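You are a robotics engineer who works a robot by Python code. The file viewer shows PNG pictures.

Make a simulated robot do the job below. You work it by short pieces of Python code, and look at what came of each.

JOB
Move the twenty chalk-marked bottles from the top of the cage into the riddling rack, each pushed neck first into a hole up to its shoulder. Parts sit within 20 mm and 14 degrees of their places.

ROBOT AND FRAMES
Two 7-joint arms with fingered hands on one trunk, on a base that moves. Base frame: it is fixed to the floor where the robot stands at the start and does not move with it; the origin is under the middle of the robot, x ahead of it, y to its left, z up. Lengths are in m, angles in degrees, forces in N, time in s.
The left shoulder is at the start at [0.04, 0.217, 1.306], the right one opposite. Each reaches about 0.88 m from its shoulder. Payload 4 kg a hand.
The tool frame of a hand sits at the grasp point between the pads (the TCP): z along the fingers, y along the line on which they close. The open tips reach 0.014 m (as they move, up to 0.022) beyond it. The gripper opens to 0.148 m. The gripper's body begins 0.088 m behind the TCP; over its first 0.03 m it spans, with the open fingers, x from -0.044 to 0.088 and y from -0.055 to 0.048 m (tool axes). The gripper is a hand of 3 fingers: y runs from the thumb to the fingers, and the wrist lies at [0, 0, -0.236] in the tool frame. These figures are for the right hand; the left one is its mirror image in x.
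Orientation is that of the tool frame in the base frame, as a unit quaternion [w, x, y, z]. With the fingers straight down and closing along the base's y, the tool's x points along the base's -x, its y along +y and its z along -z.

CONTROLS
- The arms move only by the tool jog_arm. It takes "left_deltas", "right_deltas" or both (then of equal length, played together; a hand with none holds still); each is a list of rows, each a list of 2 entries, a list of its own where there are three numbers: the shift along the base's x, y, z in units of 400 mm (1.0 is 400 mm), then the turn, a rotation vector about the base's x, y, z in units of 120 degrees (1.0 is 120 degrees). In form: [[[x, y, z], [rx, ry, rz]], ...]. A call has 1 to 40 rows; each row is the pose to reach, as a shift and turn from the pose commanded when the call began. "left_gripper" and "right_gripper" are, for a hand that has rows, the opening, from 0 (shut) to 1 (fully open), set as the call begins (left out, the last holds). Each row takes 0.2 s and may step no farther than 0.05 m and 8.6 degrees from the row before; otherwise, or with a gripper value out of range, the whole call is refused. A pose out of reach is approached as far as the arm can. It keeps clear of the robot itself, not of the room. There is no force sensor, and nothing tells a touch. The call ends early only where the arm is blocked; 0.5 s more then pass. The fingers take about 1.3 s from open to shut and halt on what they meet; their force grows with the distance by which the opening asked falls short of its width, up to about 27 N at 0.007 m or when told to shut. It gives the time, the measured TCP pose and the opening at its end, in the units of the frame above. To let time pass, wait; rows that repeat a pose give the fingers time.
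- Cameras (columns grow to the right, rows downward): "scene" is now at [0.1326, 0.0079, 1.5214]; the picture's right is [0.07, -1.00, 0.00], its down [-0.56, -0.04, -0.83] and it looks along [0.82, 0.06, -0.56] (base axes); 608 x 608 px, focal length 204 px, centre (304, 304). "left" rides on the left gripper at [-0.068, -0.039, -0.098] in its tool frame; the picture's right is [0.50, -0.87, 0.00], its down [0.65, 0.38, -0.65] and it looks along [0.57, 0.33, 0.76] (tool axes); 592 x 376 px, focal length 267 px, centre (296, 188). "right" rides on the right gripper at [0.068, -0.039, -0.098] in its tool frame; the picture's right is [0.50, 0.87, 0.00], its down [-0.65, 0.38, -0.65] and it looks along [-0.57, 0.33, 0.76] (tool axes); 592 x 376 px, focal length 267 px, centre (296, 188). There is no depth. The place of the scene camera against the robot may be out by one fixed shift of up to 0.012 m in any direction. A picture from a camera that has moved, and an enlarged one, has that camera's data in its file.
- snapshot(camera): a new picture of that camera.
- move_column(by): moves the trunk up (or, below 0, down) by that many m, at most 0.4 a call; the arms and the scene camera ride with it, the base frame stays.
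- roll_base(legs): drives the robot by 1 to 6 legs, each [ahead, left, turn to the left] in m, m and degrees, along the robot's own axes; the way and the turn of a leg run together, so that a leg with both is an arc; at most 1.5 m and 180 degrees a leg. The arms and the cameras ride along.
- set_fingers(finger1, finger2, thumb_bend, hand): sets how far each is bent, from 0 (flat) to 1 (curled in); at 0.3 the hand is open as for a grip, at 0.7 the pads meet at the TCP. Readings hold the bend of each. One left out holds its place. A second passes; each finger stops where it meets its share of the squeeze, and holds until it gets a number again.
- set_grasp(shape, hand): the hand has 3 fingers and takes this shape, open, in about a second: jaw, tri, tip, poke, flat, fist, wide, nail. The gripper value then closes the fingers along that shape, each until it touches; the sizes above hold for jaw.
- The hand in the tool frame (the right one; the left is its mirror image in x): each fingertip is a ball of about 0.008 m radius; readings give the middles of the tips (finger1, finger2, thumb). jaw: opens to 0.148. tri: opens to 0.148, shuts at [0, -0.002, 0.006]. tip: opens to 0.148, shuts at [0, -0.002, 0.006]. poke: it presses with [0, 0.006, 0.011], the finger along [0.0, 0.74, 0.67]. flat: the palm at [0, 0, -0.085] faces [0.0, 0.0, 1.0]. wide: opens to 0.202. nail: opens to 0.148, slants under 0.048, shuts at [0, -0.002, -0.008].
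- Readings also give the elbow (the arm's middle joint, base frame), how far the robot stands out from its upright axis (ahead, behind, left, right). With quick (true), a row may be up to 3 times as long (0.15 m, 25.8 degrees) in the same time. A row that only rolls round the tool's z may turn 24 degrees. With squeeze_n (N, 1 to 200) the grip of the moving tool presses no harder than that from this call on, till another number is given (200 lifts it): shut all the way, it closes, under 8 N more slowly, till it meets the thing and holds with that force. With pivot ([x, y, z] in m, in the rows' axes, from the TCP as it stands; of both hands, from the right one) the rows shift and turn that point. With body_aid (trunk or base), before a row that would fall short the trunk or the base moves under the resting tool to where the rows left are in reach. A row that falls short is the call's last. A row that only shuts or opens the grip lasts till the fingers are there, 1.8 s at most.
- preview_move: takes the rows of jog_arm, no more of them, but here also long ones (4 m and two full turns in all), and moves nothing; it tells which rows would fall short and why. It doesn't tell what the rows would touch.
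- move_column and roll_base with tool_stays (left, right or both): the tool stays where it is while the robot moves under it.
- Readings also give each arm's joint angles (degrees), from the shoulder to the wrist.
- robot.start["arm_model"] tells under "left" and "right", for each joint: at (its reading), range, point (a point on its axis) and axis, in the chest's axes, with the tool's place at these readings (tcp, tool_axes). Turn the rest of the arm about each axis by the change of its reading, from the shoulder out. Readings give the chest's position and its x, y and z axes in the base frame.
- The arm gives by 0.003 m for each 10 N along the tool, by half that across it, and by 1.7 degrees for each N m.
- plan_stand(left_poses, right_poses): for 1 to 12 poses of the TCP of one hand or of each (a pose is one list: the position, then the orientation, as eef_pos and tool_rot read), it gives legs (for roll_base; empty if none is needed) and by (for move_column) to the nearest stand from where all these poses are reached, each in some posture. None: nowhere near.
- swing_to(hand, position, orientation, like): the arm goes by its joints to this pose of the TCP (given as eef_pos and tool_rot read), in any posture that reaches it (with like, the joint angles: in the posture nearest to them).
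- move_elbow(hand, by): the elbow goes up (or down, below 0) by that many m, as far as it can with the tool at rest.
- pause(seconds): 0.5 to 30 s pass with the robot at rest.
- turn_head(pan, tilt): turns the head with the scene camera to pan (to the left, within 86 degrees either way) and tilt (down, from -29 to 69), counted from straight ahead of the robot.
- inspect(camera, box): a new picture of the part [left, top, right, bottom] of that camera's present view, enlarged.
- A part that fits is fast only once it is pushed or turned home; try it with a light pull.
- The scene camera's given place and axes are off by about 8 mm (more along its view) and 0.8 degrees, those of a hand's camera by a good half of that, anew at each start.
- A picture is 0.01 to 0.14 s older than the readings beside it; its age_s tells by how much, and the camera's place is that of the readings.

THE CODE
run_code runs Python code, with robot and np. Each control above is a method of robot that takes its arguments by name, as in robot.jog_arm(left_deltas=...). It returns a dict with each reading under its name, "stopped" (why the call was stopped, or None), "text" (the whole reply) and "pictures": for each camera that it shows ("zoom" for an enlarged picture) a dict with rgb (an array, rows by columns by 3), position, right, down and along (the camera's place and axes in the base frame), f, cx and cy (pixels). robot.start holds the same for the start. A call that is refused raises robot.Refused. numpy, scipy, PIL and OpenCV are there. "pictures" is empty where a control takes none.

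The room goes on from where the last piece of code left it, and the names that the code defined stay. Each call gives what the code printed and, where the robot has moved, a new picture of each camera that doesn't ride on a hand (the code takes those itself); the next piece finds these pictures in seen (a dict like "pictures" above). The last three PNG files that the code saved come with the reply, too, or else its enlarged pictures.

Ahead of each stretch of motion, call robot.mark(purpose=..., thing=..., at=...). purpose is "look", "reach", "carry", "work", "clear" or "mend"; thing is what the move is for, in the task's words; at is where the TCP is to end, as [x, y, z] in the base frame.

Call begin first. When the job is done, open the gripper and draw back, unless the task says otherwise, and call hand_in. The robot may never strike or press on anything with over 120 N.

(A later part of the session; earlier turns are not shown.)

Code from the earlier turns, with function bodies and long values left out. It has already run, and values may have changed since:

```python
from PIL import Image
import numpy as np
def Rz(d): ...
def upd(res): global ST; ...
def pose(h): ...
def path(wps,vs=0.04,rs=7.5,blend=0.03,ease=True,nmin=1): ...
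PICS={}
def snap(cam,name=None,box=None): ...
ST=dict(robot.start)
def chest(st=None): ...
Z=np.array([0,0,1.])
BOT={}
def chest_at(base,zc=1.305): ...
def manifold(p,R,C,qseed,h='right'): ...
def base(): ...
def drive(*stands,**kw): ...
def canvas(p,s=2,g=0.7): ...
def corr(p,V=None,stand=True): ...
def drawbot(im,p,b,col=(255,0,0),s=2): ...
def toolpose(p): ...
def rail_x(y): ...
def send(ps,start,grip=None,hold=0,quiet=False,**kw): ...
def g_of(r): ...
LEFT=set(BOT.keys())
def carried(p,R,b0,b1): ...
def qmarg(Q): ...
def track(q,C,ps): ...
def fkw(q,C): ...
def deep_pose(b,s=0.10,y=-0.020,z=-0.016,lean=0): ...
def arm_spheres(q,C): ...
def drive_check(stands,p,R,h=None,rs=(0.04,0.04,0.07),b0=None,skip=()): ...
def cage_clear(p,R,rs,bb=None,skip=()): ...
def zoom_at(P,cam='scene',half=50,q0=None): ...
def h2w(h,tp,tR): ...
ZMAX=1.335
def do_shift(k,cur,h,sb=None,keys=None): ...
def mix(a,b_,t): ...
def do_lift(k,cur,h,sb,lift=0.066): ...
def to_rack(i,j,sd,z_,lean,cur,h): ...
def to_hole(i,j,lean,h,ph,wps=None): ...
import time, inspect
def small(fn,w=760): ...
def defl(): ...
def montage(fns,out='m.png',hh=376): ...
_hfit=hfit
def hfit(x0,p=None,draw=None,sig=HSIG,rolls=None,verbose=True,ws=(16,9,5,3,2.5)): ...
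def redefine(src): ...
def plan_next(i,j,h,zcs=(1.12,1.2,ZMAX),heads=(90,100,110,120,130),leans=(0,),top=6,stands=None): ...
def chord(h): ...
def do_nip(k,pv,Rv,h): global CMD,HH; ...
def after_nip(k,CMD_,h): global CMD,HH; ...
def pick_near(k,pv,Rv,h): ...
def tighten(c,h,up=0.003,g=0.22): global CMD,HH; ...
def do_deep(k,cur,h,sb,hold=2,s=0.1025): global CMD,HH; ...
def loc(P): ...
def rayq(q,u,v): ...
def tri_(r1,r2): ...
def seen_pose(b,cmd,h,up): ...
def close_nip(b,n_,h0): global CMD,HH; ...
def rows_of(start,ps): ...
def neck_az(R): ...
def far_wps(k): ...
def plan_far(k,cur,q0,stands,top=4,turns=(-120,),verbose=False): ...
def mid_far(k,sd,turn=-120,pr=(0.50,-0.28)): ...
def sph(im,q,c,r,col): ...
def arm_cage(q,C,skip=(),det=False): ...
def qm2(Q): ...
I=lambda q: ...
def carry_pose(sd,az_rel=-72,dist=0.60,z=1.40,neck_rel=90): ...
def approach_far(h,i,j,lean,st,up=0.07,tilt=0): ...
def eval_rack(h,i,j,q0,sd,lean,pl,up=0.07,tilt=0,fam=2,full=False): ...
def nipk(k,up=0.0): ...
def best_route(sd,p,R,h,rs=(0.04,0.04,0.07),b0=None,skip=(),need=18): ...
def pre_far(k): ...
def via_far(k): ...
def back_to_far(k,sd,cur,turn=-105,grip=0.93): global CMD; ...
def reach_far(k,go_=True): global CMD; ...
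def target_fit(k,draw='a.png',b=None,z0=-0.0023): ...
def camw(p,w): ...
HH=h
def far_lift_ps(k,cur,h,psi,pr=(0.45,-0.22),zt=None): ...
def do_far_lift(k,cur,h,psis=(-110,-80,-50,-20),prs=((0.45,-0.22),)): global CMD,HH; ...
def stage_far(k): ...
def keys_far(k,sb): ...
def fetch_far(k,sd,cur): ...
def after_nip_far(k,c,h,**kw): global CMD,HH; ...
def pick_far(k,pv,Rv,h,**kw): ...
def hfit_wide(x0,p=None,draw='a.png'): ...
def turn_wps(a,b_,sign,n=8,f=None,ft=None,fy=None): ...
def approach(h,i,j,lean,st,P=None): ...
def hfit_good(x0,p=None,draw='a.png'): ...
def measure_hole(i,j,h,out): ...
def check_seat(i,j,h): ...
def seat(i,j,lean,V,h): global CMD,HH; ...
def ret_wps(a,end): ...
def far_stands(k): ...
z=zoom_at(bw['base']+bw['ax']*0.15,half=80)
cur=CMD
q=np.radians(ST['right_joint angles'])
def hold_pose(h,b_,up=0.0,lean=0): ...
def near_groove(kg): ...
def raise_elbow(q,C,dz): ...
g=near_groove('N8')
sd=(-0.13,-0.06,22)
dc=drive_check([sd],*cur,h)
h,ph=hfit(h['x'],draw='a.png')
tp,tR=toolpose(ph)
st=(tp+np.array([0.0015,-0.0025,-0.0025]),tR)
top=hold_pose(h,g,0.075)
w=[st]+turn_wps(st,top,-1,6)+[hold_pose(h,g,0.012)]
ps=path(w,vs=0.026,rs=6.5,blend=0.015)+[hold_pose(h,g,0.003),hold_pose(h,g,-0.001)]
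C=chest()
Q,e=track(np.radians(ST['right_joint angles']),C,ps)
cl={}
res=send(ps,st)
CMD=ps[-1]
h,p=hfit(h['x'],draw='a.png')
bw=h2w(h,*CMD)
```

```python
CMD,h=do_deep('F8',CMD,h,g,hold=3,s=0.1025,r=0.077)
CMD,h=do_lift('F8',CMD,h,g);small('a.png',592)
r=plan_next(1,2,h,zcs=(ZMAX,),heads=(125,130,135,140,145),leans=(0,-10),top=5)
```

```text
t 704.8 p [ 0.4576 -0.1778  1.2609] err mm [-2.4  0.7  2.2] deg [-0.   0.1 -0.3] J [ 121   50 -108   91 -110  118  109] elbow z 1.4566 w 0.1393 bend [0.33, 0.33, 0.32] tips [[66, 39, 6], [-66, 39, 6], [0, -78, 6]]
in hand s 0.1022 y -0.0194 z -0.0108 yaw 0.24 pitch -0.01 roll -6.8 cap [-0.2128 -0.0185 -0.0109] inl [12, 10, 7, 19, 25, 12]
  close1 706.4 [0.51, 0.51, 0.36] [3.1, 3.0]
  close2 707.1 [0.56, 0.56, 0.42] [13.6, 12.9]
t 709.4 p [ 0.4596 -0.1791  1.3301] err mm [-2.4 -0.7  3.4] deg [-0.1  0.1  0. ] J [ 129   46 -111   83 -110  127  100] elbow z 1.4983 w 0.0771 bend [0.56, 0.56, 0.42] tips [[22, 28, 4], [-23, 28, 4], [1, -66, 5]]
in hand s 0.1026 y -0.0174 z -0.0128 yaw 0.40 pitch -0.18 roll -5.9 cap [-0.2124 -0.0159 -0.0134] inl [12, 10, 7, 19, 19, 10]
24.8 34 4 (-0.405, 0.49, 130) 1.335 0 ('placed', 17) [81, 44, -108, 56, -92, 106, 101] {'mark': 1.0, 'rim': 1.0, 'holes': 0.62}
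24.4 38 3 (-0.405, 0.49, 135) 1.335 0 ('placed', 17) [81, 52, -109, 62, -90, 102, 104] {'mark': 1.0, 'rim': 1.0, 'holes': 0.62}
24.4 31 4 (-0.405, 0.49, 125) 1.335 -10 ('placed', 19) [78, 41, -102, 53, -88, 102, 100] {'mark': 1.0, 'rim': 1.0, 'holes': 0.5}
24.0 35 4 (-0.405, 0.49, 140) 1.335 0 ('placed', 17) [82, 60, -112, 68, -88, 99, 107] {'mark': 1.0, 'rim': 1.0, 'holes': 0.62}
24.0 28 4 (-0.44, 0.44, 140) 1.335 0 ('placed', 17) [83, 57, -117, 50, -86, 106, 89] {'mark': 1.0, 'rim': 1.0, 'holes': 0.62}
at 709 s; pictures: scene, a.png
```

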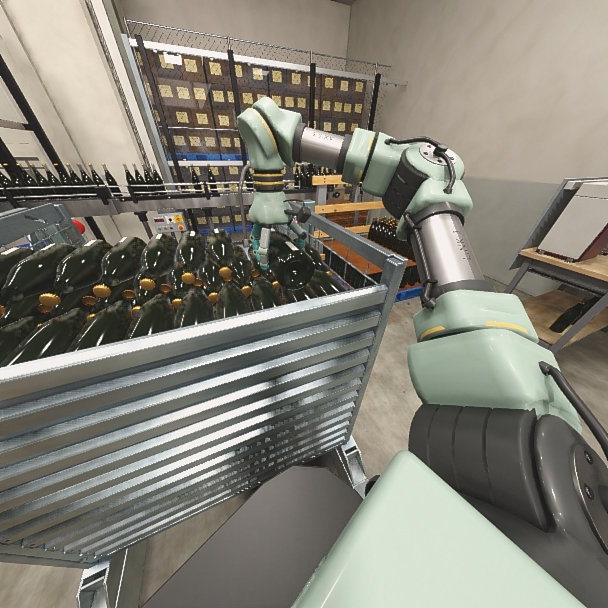

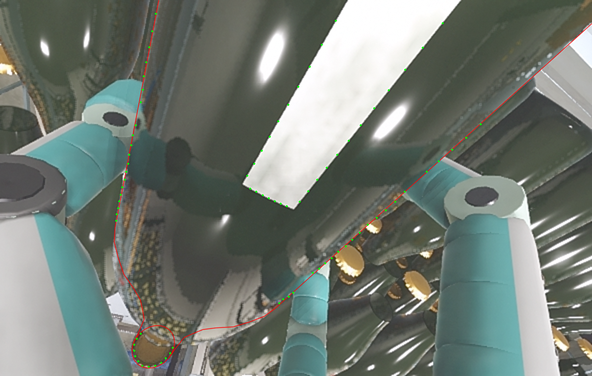

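```python
h,ph=to_rack(1,2,(-0.405,0.485,132),ZMAX,0,CMD,h)
V,h,inl=to_hole(1,2,0,h,ph);montage(['a.png','b.png'],hh=420)
```

```text
route [[-0.34, 0.02, 76.75], [-0.4, 0.48, 132.0]] {'floor': 27, 'front': 36, 'side': 167, 'low': 70, 'top': 68, 'b_top': 20, 'b_side': 18, 'b_rail': 19}
drive [[-0.077, 0.22, 55.25], [0.486, -0.055, 55.25]] -> [ -0.4038   0.4873 132.4   ] err [0.0012 0.0023 0.4   ] dt 6.6
in hand s 0.1016 y -0.0173 z -0.0122 yaw 0.23 pitch -0.30 roll -6.0 cap [-0.2134 -0.0164 -0.0133] inl [11, 10, 7, 18, 20, 12]
  rack refit: holes 8 rms 0.12 moved mm [ 0.8 -1.1 -2.5] rot [-0.05 -0.01 -0.01]
  rows 10 e 0.0001 margin 37.0 {'board': 164, 'hbody': 212, 'bbody': 138, 'barm': 106, 'bboard': 21, 'placed': 26}
t 719.2 p [-0.4433  0.9993  1.0333] err mm [ 0.3 -0.2  2.7] deg [ 0.2  0.1 -0.2] J [  87   60 -103   94  -94  100  129] elbow z 1.3156 w 0.0753 bend [0.59, 0.57, 0.42] tips [[18, 29, 3], [-22, 28, 4], [1, -66, 5]]
in hand s 0.1003 y -0.0173 z -0.0124 yaw -1.38 pitch 1.29 roll -6.2 cap [-0.2146 -0.0225 -0.0076] inl [14, 11, 7, 17, 23, 11]
  rack refit: holes 6 rms 0.12 moved mm [ 0.5 -0.6  0.4] rot [ 0.01  0.   -0.02]
scene fit shift mm [ 0.2 -0.  -0.3] along view 0.2 rot [0.01 0.01 0.  ] inl [10, 10, 4, 4, 8, 10, 12]
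  cap off [ 3.8  1.9 25.   1.7 -1.4] by readings [ 3.7  2.2 25.1]
at 719 s; pictures: scene, m.png
```

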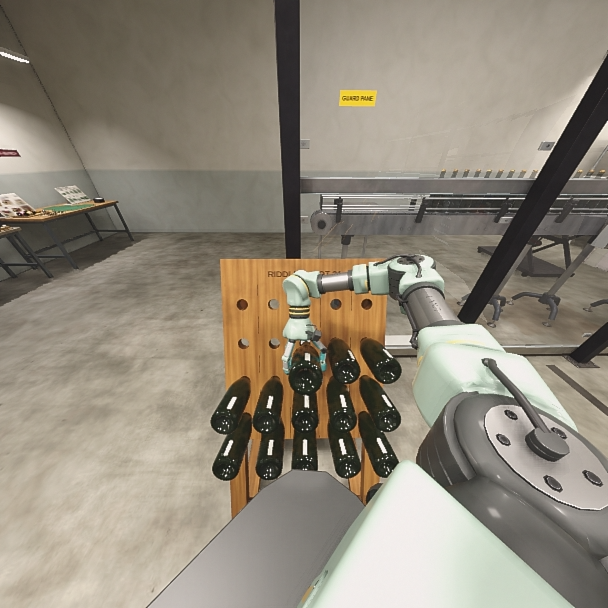

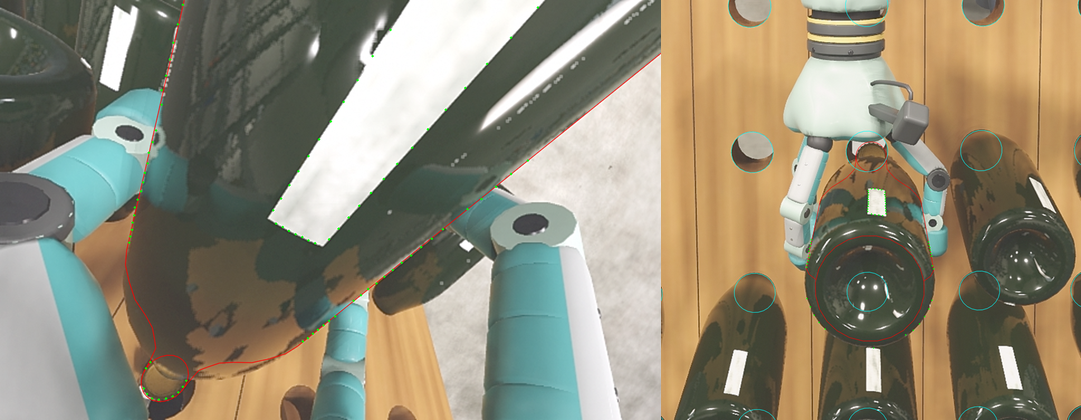

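```python
CMD,h=seat(1,2,0,V,h);montage(['a.png','b.png'],hh=300)
def far_lift_ps(k,cur,h,psi,pr=(0.45,-0.22),zt=1.366):
    sd=base();ax=cur[1]@np.array([-1.,0,0]);top=(np.r_[cur[0][:2],zt]+ax*0.035,Rz(-10 if psi<-30 else 0)@cur[1])
    end=(np.r_[sd[:2]+Rz(sd[2])[:2,:2]@np.array(pr),zt],Rz(psi)@cur[1])
    ps=path([cur,top]+turn_wps(top,end,-1,8),vs=0.03,rs=7.5,blend=0.015);return ps[:-1]+[mix(ps[-2],ps[-1],0.7),ps[-1]]
redefine(inspect.getsource(do_far_lift).replace("            if p_[2]-cur[0][2]<0.022: continue\n","").replace("h1['x'][2]<-0.008","h1['x'][2]<-0.0105").replace("np.array([-0.002,0.002,-0.002,0,0,0])","np.array([-0.002,0,0,0,0,0])"))
def after_nip_far(k,c,h,go_on=True,**kw):
    global CMD,HH
    assert chord(h)<0.0003 and (sum(defl())>15 or (sum(defl())>9 and chord(h)<-0.002)),'poor nip'
    sb=stage_far(k);CMD,h,sb=do_shift(k,c,h,sb,keys_far(k,sb));HH=h;assert ST['right_gripper_width']>0.068 and sum(h['inl'])>45 and h['x'][2]<0.012,'slipped in shift'
    CMD,h=do_deep(k,CMD,h,sb);HH=h
    CMD,h=do_lift(k,CMD,h,sb,lift=0.07);HH=h
    if not go_on: return CMD,h
    return do_far_lift(k,CMD,h,**kw)
q=np.radians(ST['right_joint angles'])
for r_ in plan_far('F7',CMD,q,far_stands('F7'),6,turns=(-105,)): print(r_)
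```

```text
t 721.9 p [-0.4438  1.0887  0.9613] err mm [-1.  -1.5  5.9] deg [-0.4 -1.1 -0.8] J [  81   51 -106   67  -96   98  111] elbow z 1.2867 w 0.0749 bend [0.59, 0.58, 0.42] tips [[17, 28, 4], [-20, 27, 5], [1, -66, 5]]
in hand s 0.1017 y -0.0177 z -0.0123 yaw -0.70 pitch 1.25 roll -6.1 cap [-0.2133 -0.0203 -0.0077] inl [13, 11, 7, 17, 22, 0]
scene fit shift mm [0.6 0.6 0.5] along view 0.0 rot [-0.    0.03 -0.  ] inl [10, 10, 4, 4, 10, 9, 15]
  seated: cap off [  0.5   6.3 -86.6   0.5   4.1]
(13.7, 18, 3, (0.045, -0.09, 34), -105, 22, 0.62, [115, 49, -110, 60, -89, 99, -79])
(13.3, 15, 3, (0.03, -0.05, 34), -105, 29, 0.628, [116, 51, -112, 55, -89, 102, -87])
(13.2, 16, 3, (0.045, 0.01, 28), -105, 30, 0.627, [115, 50, -112, 55, -88, 104, -92])
(11.8, 13, 3, (0.015, -0.09, 40), -105, 28, 0.63, [117, 54, -114, 54, -90, 102, -85])
(11.6, 16, 3, (0.045, -0.05, 34), -105, 22, 0.614, [117, 54, -112, 62, -90, 101, -83])
(10.4, 13, 4, (0.045, -0.05, 28), -105, 30, 0.632, [112, 44, -109, 54, -88, 102, -86])
at 724 s; pictures: scene, m.png
```

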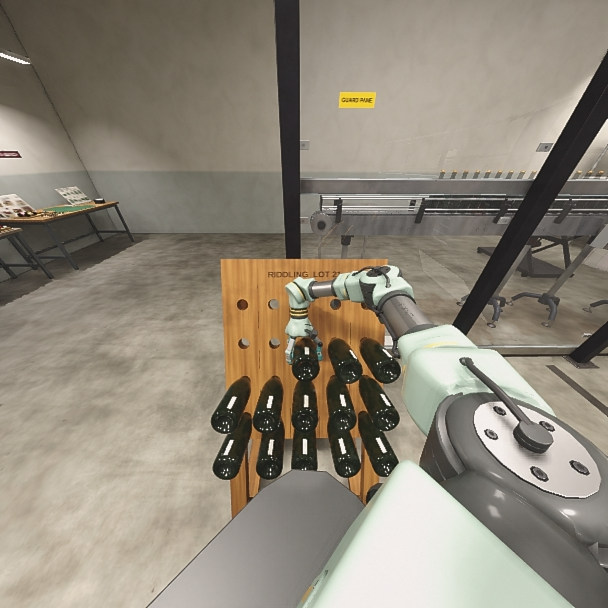

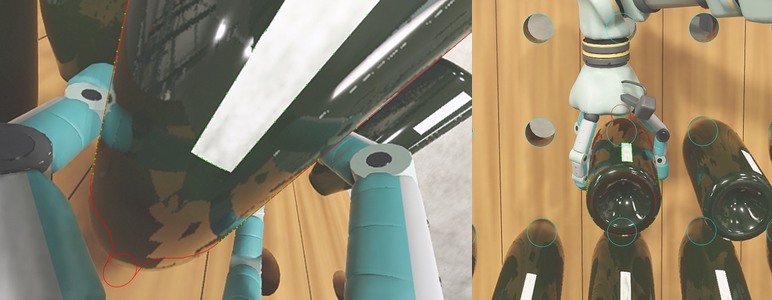

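```python
pv,Rv,h=fetch_far('F7',(0.038,-0.06,34),CMD);montage(['a.png','b.png'],hh=420)
```

```text
rows 19 e 0.0002 margin 37.0 {'board': 41, 'hbody': 238, 'placed': 12} [[-0.28, 0.1, 83.2], [0.04, -0.06, 34.0]] {'floor': 24, 'front': 54, 'side': 37, 'low': 50, 'top': 27}
t 729.6 p [-0.5797  1.0358  1.3474] err mm [-2.5  2.8  3.9] deg [ 0.1 -0.   0.1] J [ 130   34 -111   79 -102  122   46] elbow z 1.5288 w 0.1374 bend [0.33, 0.32, 0.33] tips [[67, 39, 5], [-68, 38, 5], [0, -77, 6]]
drive [[-0.415, -0.001, -49.2], [0.026, -0.368, -49.2]] -> [ 0.0272 -0.0566 32.7   ] err [-0.0108  0.0034 -1.3   ] dt 5.7
right t 735.3 p [0.5931 0.0246 1.3484] q [0.0, -0.612, 0.791, -0.001] w 0.1374 bend [0.33, 0.32, 0.33] J [129.6, 34.1, -111.2, 78.9, -101.7, 122.4, 46.1] elbow [0.4901, -0.2325, 1.5268] base [0.0272, -0.0566, 32.7] chest z 1.3317
  rest (1, 2) depth 89.3 yaw -0.0 sag 6.7 roll -5 [10, 10, 4, 3, 9, 10, 19]
rows 15 e 0.0002 margin [39. 56. 15.  3. 60. 38. 61.] reach 0.640 (31, 'front') {'front': 202, 'side': 294, 'low': 50, 'top': 29} | every row is in reach | expect [121, 33, -124, 25, -94, 126, -111]
t 739.0 p [ 0.7637 -0.0778  1.3526] err mm [ 1.6 -0.3  0.1] deg [-0.   0.2  0.1] J [ 122   34 -123   28  -95  126 -109] elbow z 1.4891 w 0.1374 bend [0.33, 0.32, 0.33] tips [[67, 39, 5], [-68, 38, 5], [0, -77, 6]]
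  elbow [0.5131, -0.2219, 1.4891]
in hand s 0.1043 y -0.0048 z 0.0821 yaw -0.09 pitch 0.07 roll -18.3 cap [-0.2107 -0.0051  0.0824] inl [9, 7, 7, 18, 26, 9]
  hand seen - given mm [ 1.9  1.5 -2.2] used [ 1.9  1.5 -2.3] deg [ 0.   -0.03  0.03]
at 739 s; pictures: scene, m.png
```

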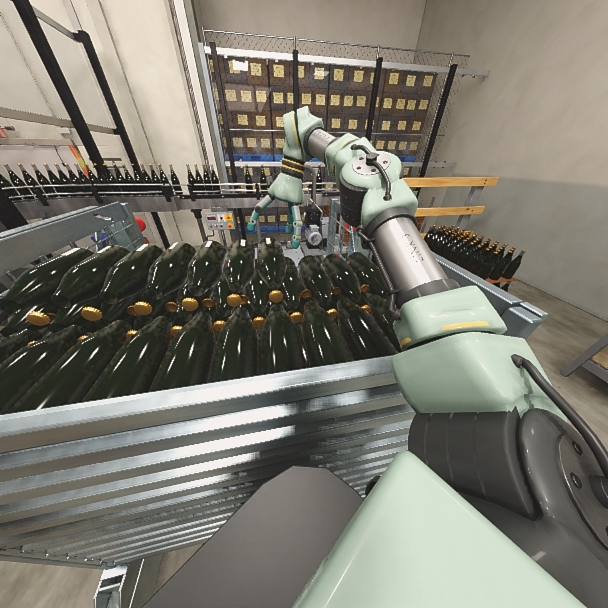

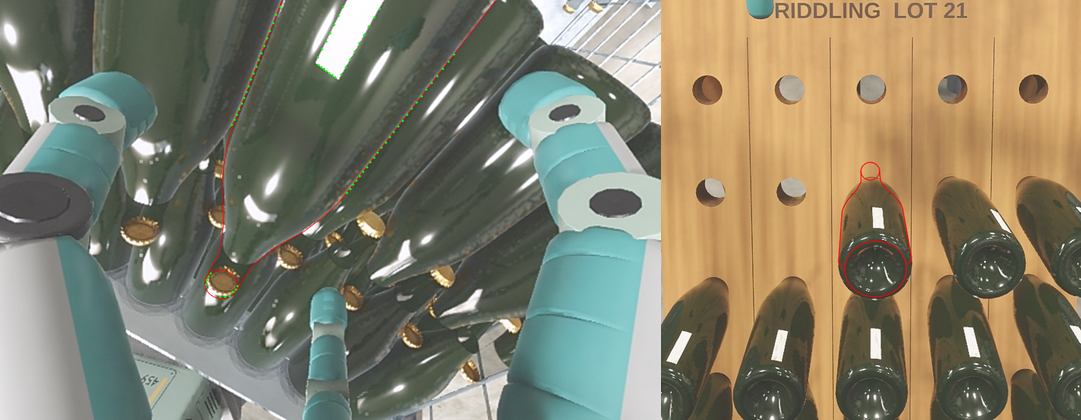

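```python
CMD,h=pick_far('F7',pv,Rv,h,go_on=False);small('a.png',592)
z=zoom_at(np.array([0.8,-0.15,1.33]),half=45);Image.fromarray(canvas(corr(z),1)).save('b.png')
```

```text
t 740.9 p [ 0.7637 -0.0721  1.2647] err mm [-2.2 -2.8  5.3] deg [ 0.1 -0.5 -0.3] J [ 115   48 -111   53  -89  103  -88] elbow z 1.4351 w 0.1271 bend [0.36, 0.36, 0.36] tips [[62, 35, 6], [-62, 36, 6], [0, -73, 5]]
in hand s 0.1047 y -0.0207 z 0.0017 yaw 0.16 pitch -0.20 roll -25.5 cap [-0.2103 -0.0201  0.001 ] inl [6, 6, 7, 17, 23, 9]
  close1 742.5 [0.53, 0.46, 0.4] [6.6, 1.0]
  close2 743.7 [0.53, 0.51, 0.4] [5.2, 4.3] [0.0047 0.0063 0.0032]
in hand s 0.1054 y -0.0225 z -0.0001 yaw 0.82 pitch 0.48 roll -25.7 cap [-0.2096 -0.0195  0.0016] inl [8, 6, 7, 11, 23, 9]
  chord mm -4.5
  elbow [0.5205, -0.2966, 1.4361]
  rows 11 {'front': 356, 'side': 223, 'low': 31, 'top': 17, 'b_top': 22, 'b_side': 252, 'b_rail': 203} margin 19.0
t 746.4 p [ 0.766  -0.1685  1.271 ] err mm [ 1.9 -2.   2.9] deg [ 0.1 -0.4 -0.5] J [ 123   49 -124   51 -100  115  -99] elbow z 1.4609 w 0.0842 bend [0.53, 0.52, 0.4] tips [[33, 23, 7], [-34, 24, 6], [0, -74, 4]]
in hand s 0.1068 y -0.0236 z 0.0009 yaw 1.63 pitch -0.05 roll -25.6 cap [-0.2082 -0.0177  0.0008] inl [7, 5, 7, 11, 19, 11]
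  staged off mm [ 1.4  1.4 -1.9] ax [ 0.001 -0.02   0.003]
t 749.6 p [ 0.7682 -0.1664  1.2556] err mm [-0.1 -2.8 -3.1] deg [-0.1 -0.   0.7] J [ 122   45 -127   50 -104  115  -99] elbow z 1.4601 w 0.1344 bend [0.34, 0.34, 0.34] tips [[65, 38, 6], [-66, 37, 6], [0, -75, 6]]
in hand s 0.1031 y -0.0214 z -0.0160 yaw -0.82 pitch 0.01 roll -19.9 cap [-0.2119 -0.0244 -0.016 ] inl [10, 8, 7, 17, 24, 5]
  close1 751.2 [0.52, 0.53, 0.38] [3.6, 2.2]
  close2 751.9 [0.57, 0.58, 0.42] [11.1, 10.0]
t 753.6 p [ 0.7708 -0.1669  1.3271] err mm [ 4.5 -3.2 -3.6] deg [-0.7 -0.   0.7] J [ 125   38 -130   35 -108  130 -116] elbow z 1.4906 w 0.0724 bend [0.61, 0.61, 0.42] tips [[15, 26, 2], [-14, 26, 2], [0, -70, 5]]
in hand s 0.1031 y -0.0182 z -0.0164 yaw -0.61 pitch -1.63 roll -22.3 cap [-0.2118 -0.0204 -0.0224] inl [0, 4, 0, 19, 14, 0]
Traceback (most recent call last):
  File "code230", line 1, in <module>
    CMD,h=pick_far('F7',pv,Rv,h,go_on=False);small('a.png',592)
          ~~~~~~~~^^^^^^^^^^^^^^^^^^^^^^^^^^
  File "code211", line 10, in pick_far
    c,h=do_nip(k,pv,Rv,h);print('  elbow',ST['right_elbow']);return after_nip_far(k,c,h,**kw)
                                                                    ~~~~~~~~~~~~~^^^^^^^^^^^^
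  File "code228", line 12, in after_nip_far
    CMD,h=do_lift(k,CMD,h,sb,lift=0.07);HH=h
          ~~~~~~~^^^^^^^^^^^^^^^^^^^^^^
  File "code114", line 18, in do_lift
    assert h1['x'][2]<-0.010 and sum(h1['inl'])>45,'slipped'
           ^^^^^^^^^^^^^^^^^^^^^^^^^^^^^^^^^^^^^^^
AssertionError: slipped
at 754 s; pictures: scene, a.png
```

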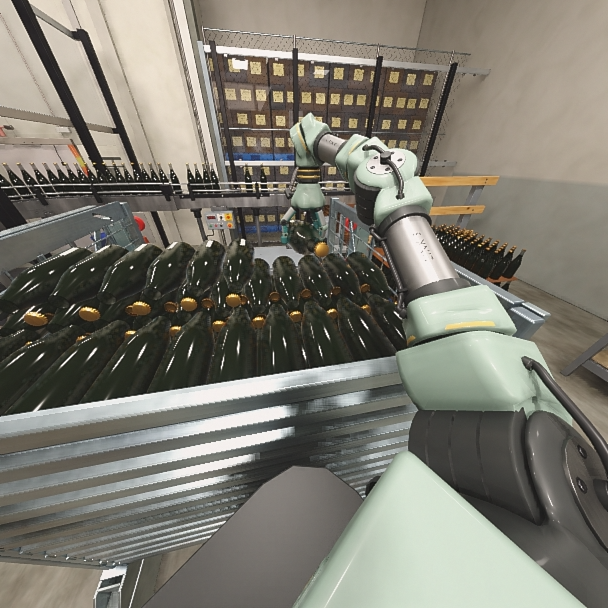

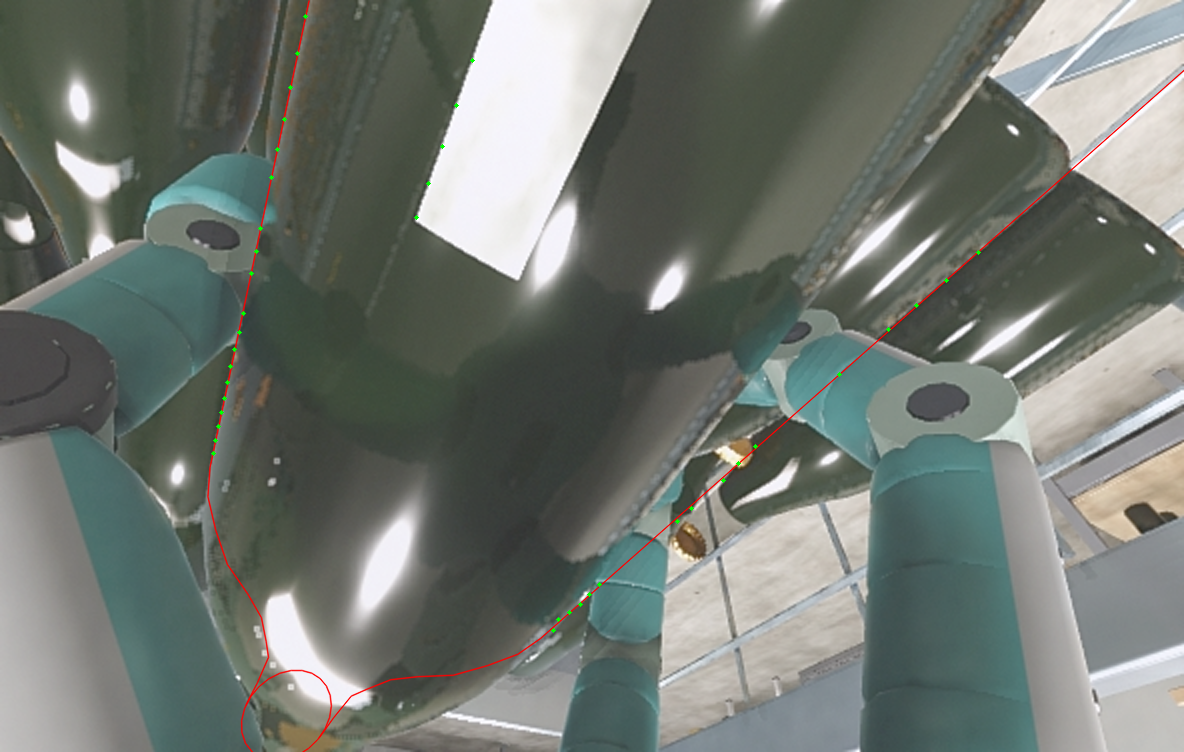

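```python
def hfit_big(x0,pts=(-2,-4,-6,-8,-10,-12,-14),zs=(-0.004,-0.008,-0.012,-0.015)):
    p=snap('right');best=None
    for pt in pts:
        for zz in zs:
            x=np.array([x0[0],-0.02,zz,0.5,pt,x0[5]]);b_,_=_hfit(x,p,None,np.array([0.004,0.003,0.003,2,2,30]),x[5]+np.arange(-14,14,1.),False);sc=sum(b_['inl'])+b_['inl'][2]
            if best is None or sc>best[0]: best=(sc,x)
    return _hfit(best[1],p,'a.png',np.array([0.004,0.003,0.003,2,2,30]),best[1][5]+np.arange(-14,14,1.),True)
h,p=hfit_big([0.103,0,0,0,0,-20]);small('a.png',700)
tp,tR=toolpose(p);bw=h2w(h,tp+Z*-0.002,tR);print(bw['base'].round(3),bw['ax'].round(3),chord(h))
z=zoom_at(np.array([0.82,-0.13,1.29]),half=50);qs=corr(z);im=canvas(qs,2);drawbot(im,qs,bw);Image.fromarray(im).save('b.png');PICS['rear']=z
```

```text
in hand s 0.1037 y -0.0199 z -0.0108 yaw 1.79 pitch -9.02 roll -18.1 cap [-0.2086 -0.0134 -0.0439] inl [7, 6, 7, 18, 21, 0]
[ 0.873 -0.14   1.321] [-0.985 -0.07   0.158] -0.014429296769535112
at 754 s; pictures: a.png, b.png
```

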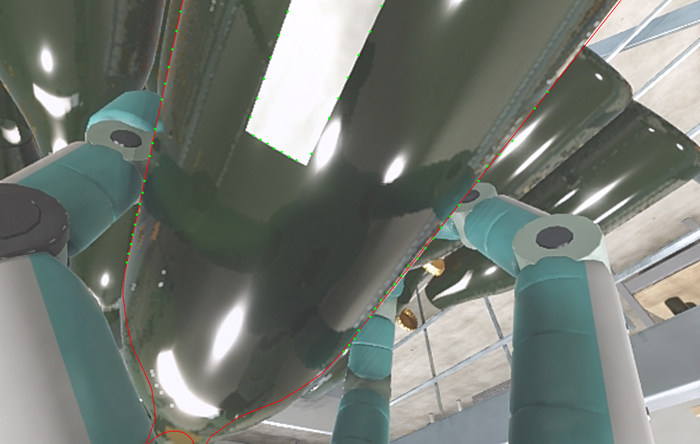

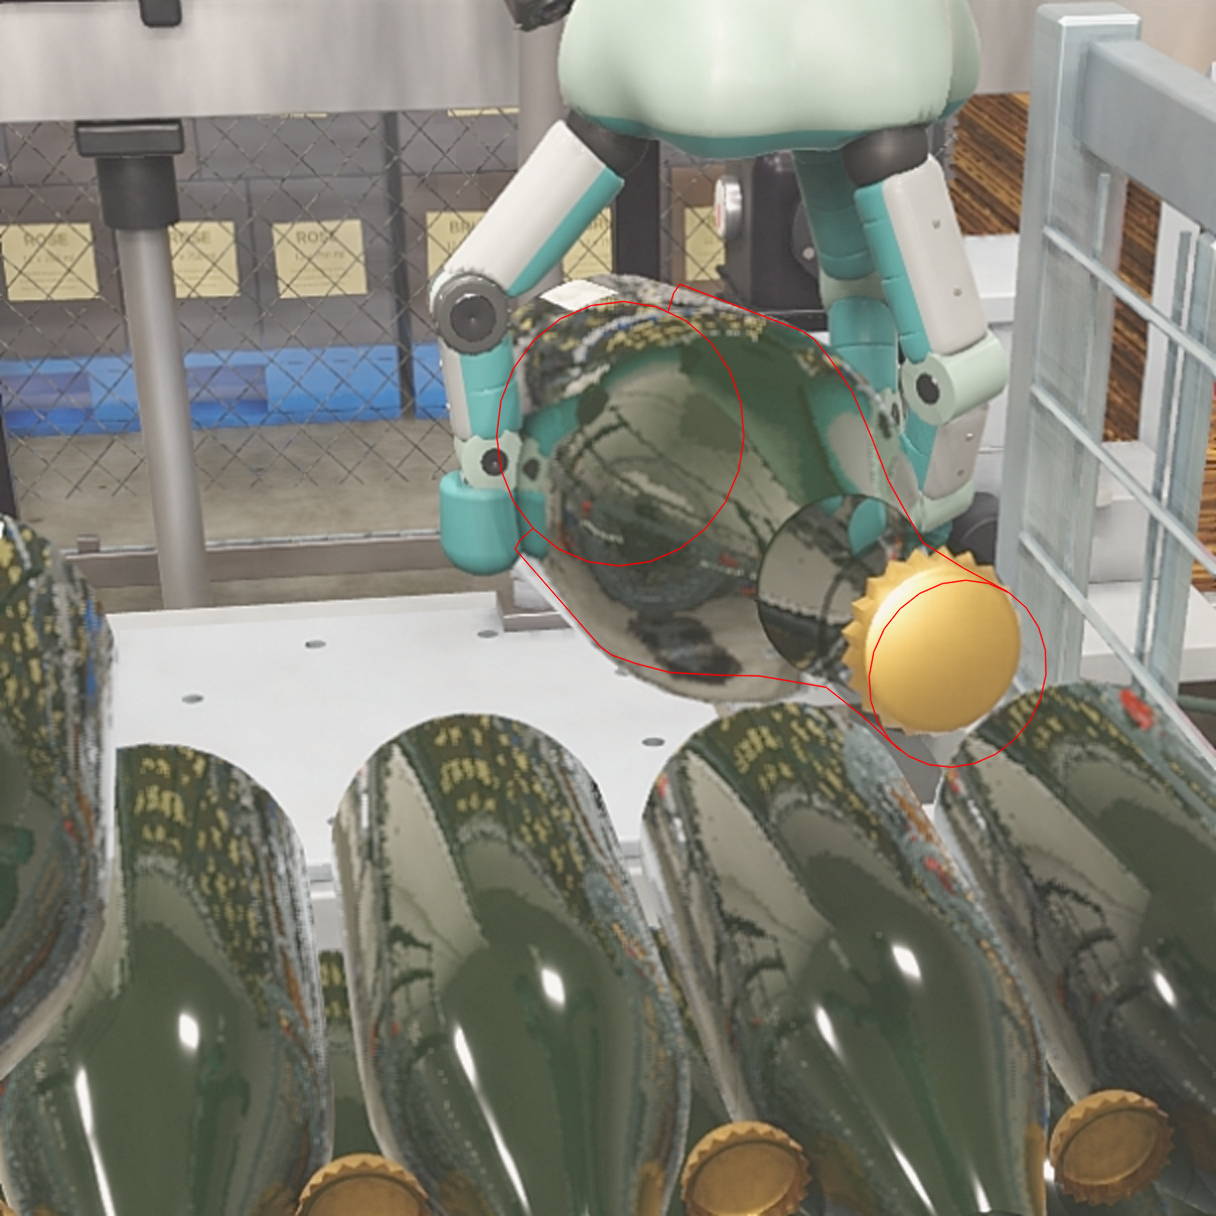

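```python
def do_deep2(k,cur,h,sb,hold=2,s=0.1005,r=0.075):
    global CMD,HH
    d=deep_pose(sb,s=s,y=-0.0195,z=-0.0135)
    robot.mark(purpose='reach',thing='chalk-marked bottle, deeper grip',at=d[0].tolist())
    ps=path([cur,d],vs=0.009,rs=5.5,ease=False)
    res=send(ps,cur,grip=g_of(r),hold=hold);CMD=d;assert not res['stopped'],res['stopped']
    h0,p=hfit([s,-0.0195,-0.013,0,0,h['x'][5]],sig=np.array([0.003,0.003,0.003,1.2,1,20]),rolls=h['x'][5]+np.arange(-35,35,1.),draw='a.png');HH=h0
    assert abs(h0['x'][1]+0.0195)<0.005 and h0['x'][2]<-0.008 and sum(h0['inl'])>45,'deep pose off'
    d2=(d[0]+sb['ax']*np.clip(s-h0['x'][0],-0.004,0.004)*(abs(s-h0['x'][0])>0.0015),d[1])
    res=send([d2],d,grip=0.36,quiet=True);print('  close1',ST['clock'],ST['right_bend'],defl())
    c_=(d2[0]+Z*0.002+sb['ax']*0.001,d[1]);res=send([c_]*3,d2,grip=0.30,quiet=True);CMD=c_;print('  close2',ST['clock'],ST['right_bend'],defl())
    if sum(defl())<=14: res=send([c_]*3,c_,grip=0.27,quiet=True);print('  close3',ST['clock'],ST['right_bend'],defl())
    assert sum(defl())>14,'weak squeeze'
    return c_,h0
def lift2(k,cur,h,sb):
    global CMD,HH
    robot.mark(purpose='carry',thing='chalk-marked bottle to the riddling rack',at=(cur[0]+Z*0.07).tolist())
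    ps=[(cur[0]+Z*u+sb['ax']*a,cur[1]) for u,a in((0.005,0.003),(0.014,0.007),(0.03,0.014),(0.048,0.024),(0.063,0.034),(0.07,0.04))]
    res=send(ps,cur);CMD=ps[-1];assert not res['stopped'],res['stopped'];LEFT.discard(k)
    h1,p=hfit(h['x']+np.array([0,0.002,-0.002,0,0,0]),draw='a.png',rolls=h['x'][5]+np.arange(-12,12,1.));HH=h1
    assert h1['x'][2]<-0.0105 and sum(h1['inl'])>55 and h1['inl'][2]>3,'slipped'
    return ps[-1],h1
sb=stage_far('F7');g=dict(base=sb['base']+sb['ax']*0.018,ax=sb['ax'])
st=(tp+np.array([0.002,0.0015,-0.0023]),tR)
robot.mark(purpose='mend',thing='chalk-marked bottle that tipped in the fingers: lay it down and grip anew',at=hold_pose(h,g,0)[0].tolist())
ps=path([st,hold_pose(h,g,0.045),hold_pose(h,g,0.01)],vs=0.016,rs=4,blend=0.008)+[hold_pose(h,g,0.002),hold_pose(h,g,-0.002)]
res=send(ps,st);CMD=ps[-1];assert not res['stopped']
h,p=hfit(h['x'],draw='a.png');bw=h2w(h,*CMD);print(((bw['base']+bw['ax']*0.1-g['base']-g['ax']*0.1)*1000).round(1),(bw['ax']-g['ax']).round(3))
CMD,h=do_deep2('F7',CMD,h,g,hold=3,r=0.077)
CMD,h=lift2('F7',CMD,h,g);small('a.png',700)
```

```text
t 755.7 p [ 0.7452 -0.1644  1.2605] err mm [-3.7  0.2  1.1] deg [ 0.8 -0.  -0.1] J [ 126   56 -120   75 -113  109  -77] elbow z 1.457 w 0.0724 bend [0.61, 0.61, 0.42] tips [[14, 26, 2], [-15, 26, 2], [0, -70, 5]]
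in hand s 0.1033 y -0.0197 z -0.0112 yaw 1.70 pitch -8.85 roll -18.2 cap [-0.2091 -0.0135 -0.0437] inl [8, 6, 7, 17, 21, 0]
[-0.5 -0.2 -1.6] [-0.     0.002 -0.003]
t 758.6 p [ 0.7449 -0.1637  1.2588] err mm [-6.2  0.4  0.1] deg [ 0.5 -0.2 -0.3] J [ 124   50 -123   61 -108  116  -92] elbow z 1.4582 w 0.1383 bend [0.33, 0.33, 0.32] tips [[67, 39, 6], [-66, 39, 6], [0, -77, 6]]
in hand s 0.1019 y -0.0176 z -0.0131 yaw 0.28 pitch -0.09 roll -18.4 cap [-0.2131 -0.0166 -0.0135] inl [10, 9, 7, 19, 25, 12]
  close1 760.0 [0.5, 0.5, 0.37] [1.7, 3.2]
  close2 761.1 [0.56, 0.56, 0.42] [12.4, 11.3]
t 763.5 p [ 0.7053 -0.1657  1.3328] err mm [-4.8 -0.4  2.1] deg [ 0.7  0.  -0.3] J [ 135   50 -126   66 -110  127  -93] elbow z 1.4988 w 0.0792 bend [0.56, 0.56, 0.42] tips [[24, 29, 4], [-24, 30, 4], [0, -66, 5]]
in hand s 0.1019 y -0.0166 z -0.0140 yaw 0.45 pitch -0.19 roll -15.4 cap [-0.2131 -0.0149 -0.0147] inl [11, 7, 7, 18, 22, 9]
at 763 s; pictures: scene, a.png
```

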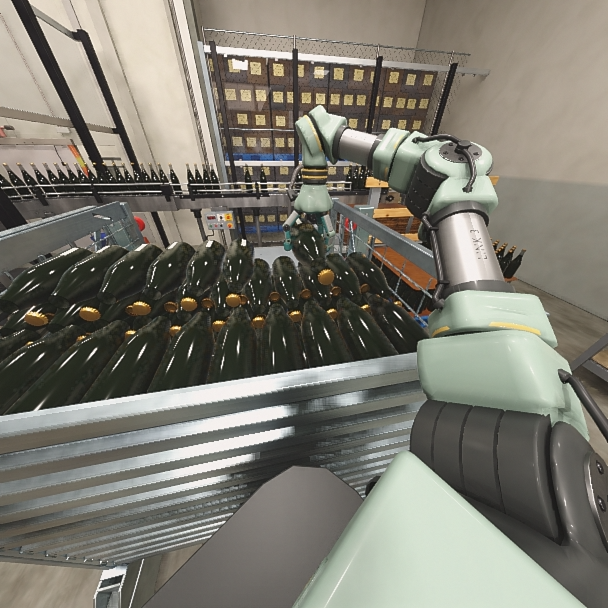

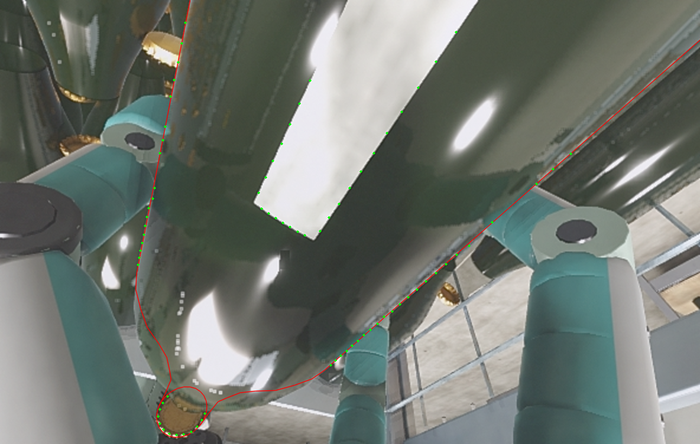

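```python
import time, inspect
CMD,h=do_far_lift('F7',CMD,h)
r=plan_next(1,1,h,zcs=(ZMAX,),heads=(130,135,140,145,150,155),leans=(0,-10))
```

```text
psi -105 (0.52, -0.27) rows 17 e 0.0002 m 20 {'front': 238, 'side': 224, 'low': 50, 'top': 57, 'b_top': 31, 'b_side': 229, 'b_rail': 150} self 0.080 arm 49 True
t 767.3 p [ 0.6044 -0.0019  1.3675] err mm [-6.2  0.9  1.5] deg [-0.4 -0.2 -0.1] J [ 128   37 -103   77 -114  136   36] elbow z 1.5122 w 0.0784 bend [0.56, 0.56, 0.42] tips [[23, 29, 3], [-24, 29, 4], [0, -66, 5]]
in hand s 0.1017 y -0.0165 z -0.0139 yaw 0.25 pitch -0.30 roll -15.4 cap [-0.2133 -0.0156 -0.015 ] inl [11, 9, 7, 19, 19, 12]
23.6 34 6 (-0.405, 0.49, 145) 1.335 0 ('placed', 16) [70, 52, -85, 57, -105, 111, 109] {'mark': 1.0, 'rim': 1.0, 'holes': 0.14}
23.2 27 4 (-0.405, 0.49, 140) 1.335 0 ('placed', 16) [71, 43, -86, 49, -108, 114, 105] {'mark': 1.0, 'rim': 1.0, 'holes': 0.14}
23.2 34 6 (-0.405, 0.49, 150) 1.335 0 ('placed', 16) [69, 60, -87, 63, -100, 106, 113] {'mark': 1.0, 'rim': 1.0, 'holes': 0.14}
23.2 34 7 (-0.405, 0.49, 140) 1.335 -10 ('placed', 18) [67, 49, -78, 57, -102, 105, 111] {'mark': 1.0, 'rim': 1.0, 'holes': 0.29}
22.9 27 4 (-0.405, 0.49, 135) 1.335 -10 ('placed', 18) [69, 40, -79, 49, -106, 109, 107] {'mark': 1.0, 'rim': 1.0, 'holes': 0.29}
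22.8 33 6 (-0.405, 0.49, 155) 1.335 0 ('placed', 16) [69, 68, -91, 67, -94, 101, 115] {'mark': 1.0, 'rim': 1.0, 'holes': 0.14}
at 767 s; pictures: scene, a.png
```

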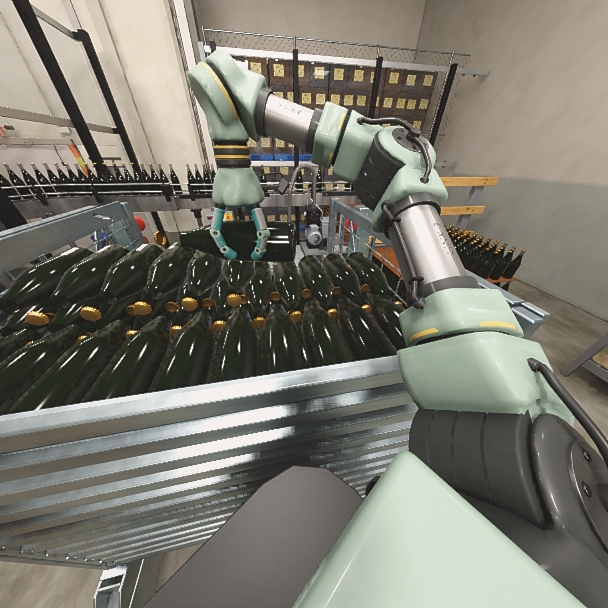

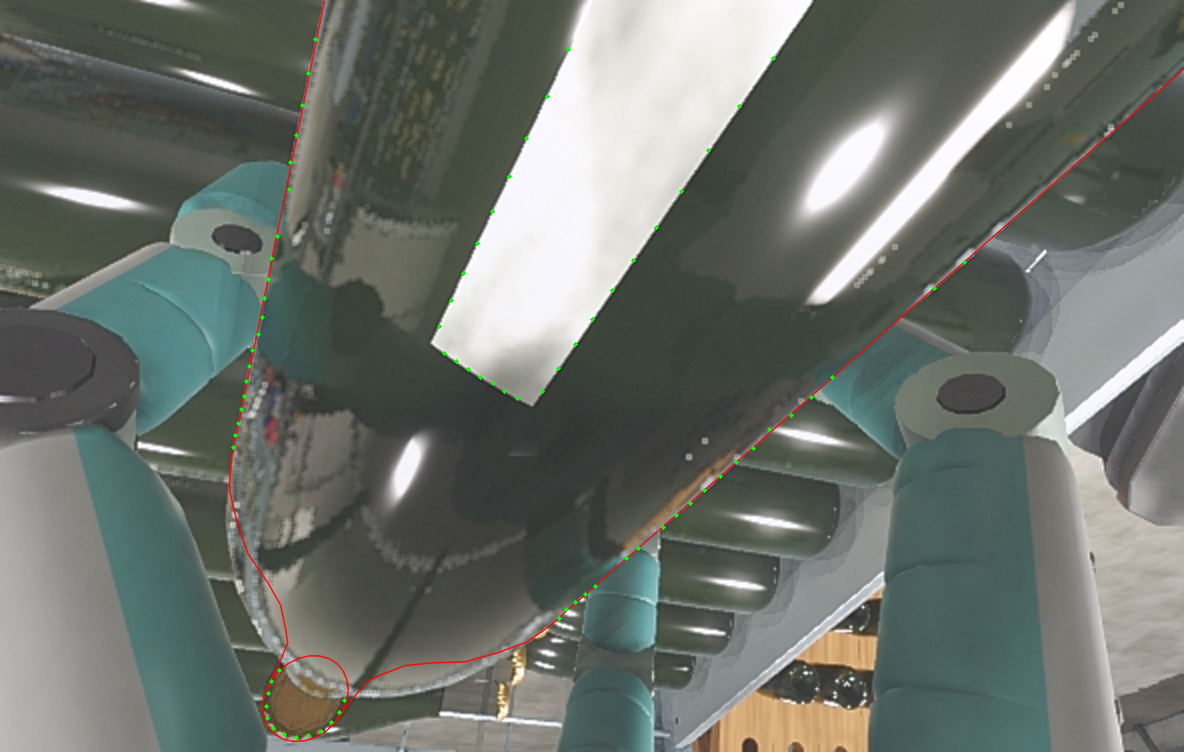

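```python
i,j,lean=1,1,0
h,ph=to_rack(i,j,(-0.405,0.485,145),ZMAX,lean,CMD,h)
V,h,inl=to_hole(i,j,lean,h,ph)
```

```text
route [[-0.28, 0.02, 66.39], [-0.4, 0.48, 145.0]] {'floor': 19, 'front': 75, 'side': 94, 'low': 50, 'top': 49, 'b_top': 46, 'b_side': 56, 'b_rail': 59}
drive [[-0.139, 0.291, 33.69], [0.517, -0.005, 78.61]] -> [ -0.408    0.4815 145.7   ] err [-0.003  -0.0035  0.7   ] dt 6.1
in hand s 0.1012 y -0.0167 z -0.0134 yaw 0.22 pitch -0.31 roll -15.4 cap [-0.2138 -0.0159 -0.0145] inl [12, 10, 7, 19, 19, 12]
  rack refit: holes 6 rms 0.13 moved mm [ 1.6 -1.6 -2.4] rot [-0.05 -0.01 -0.03]
  rows 17 e 0.0001 margin 30.0 {'board': 165, 'hbody': 233, 'bbody': 159, 'barm': 81, 'bboard': 21, 'placed': 26}
t 778.0 p [-0.5649  0.9946  1.0314] err mm [3.5 0.2 1.4] deg [ 0.  -0.1  0.2] J [  71   62  -80   90 -104  108  135] elbow z 1.2718 w 0.0771 bend [0.58, 0.56, 0.42] tips [[20, 30, 3], [-22, 28, 5], [0, -66, 5]]
in hand s 0.1002 y -0.0167 z -0.0134 yaw -0.77 pitch 0.51 roll -15.5 cap [-0.2148 -0.0196 -0.0115] inl [12, 9, 7, 20, 20, 13]
  rack refit: holes 5 rms 0.13 moved mm [ 0.5 -0.1  0.1] rot [ 0.   -0.   -0.03]
scene fit shift mm [ 0.5 -0.2  0. ] along view -0.3 rot [ 0.02 -0.02  0.03] inl [10, 10, 4, 4, 8, 9, 8]
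  cap off [ 2.4  4.7 24.6  0.8 -0.6] by readings [ 1.9  4.6 24.3]
at 778 s; pictures: scene, a.png, b.png
```

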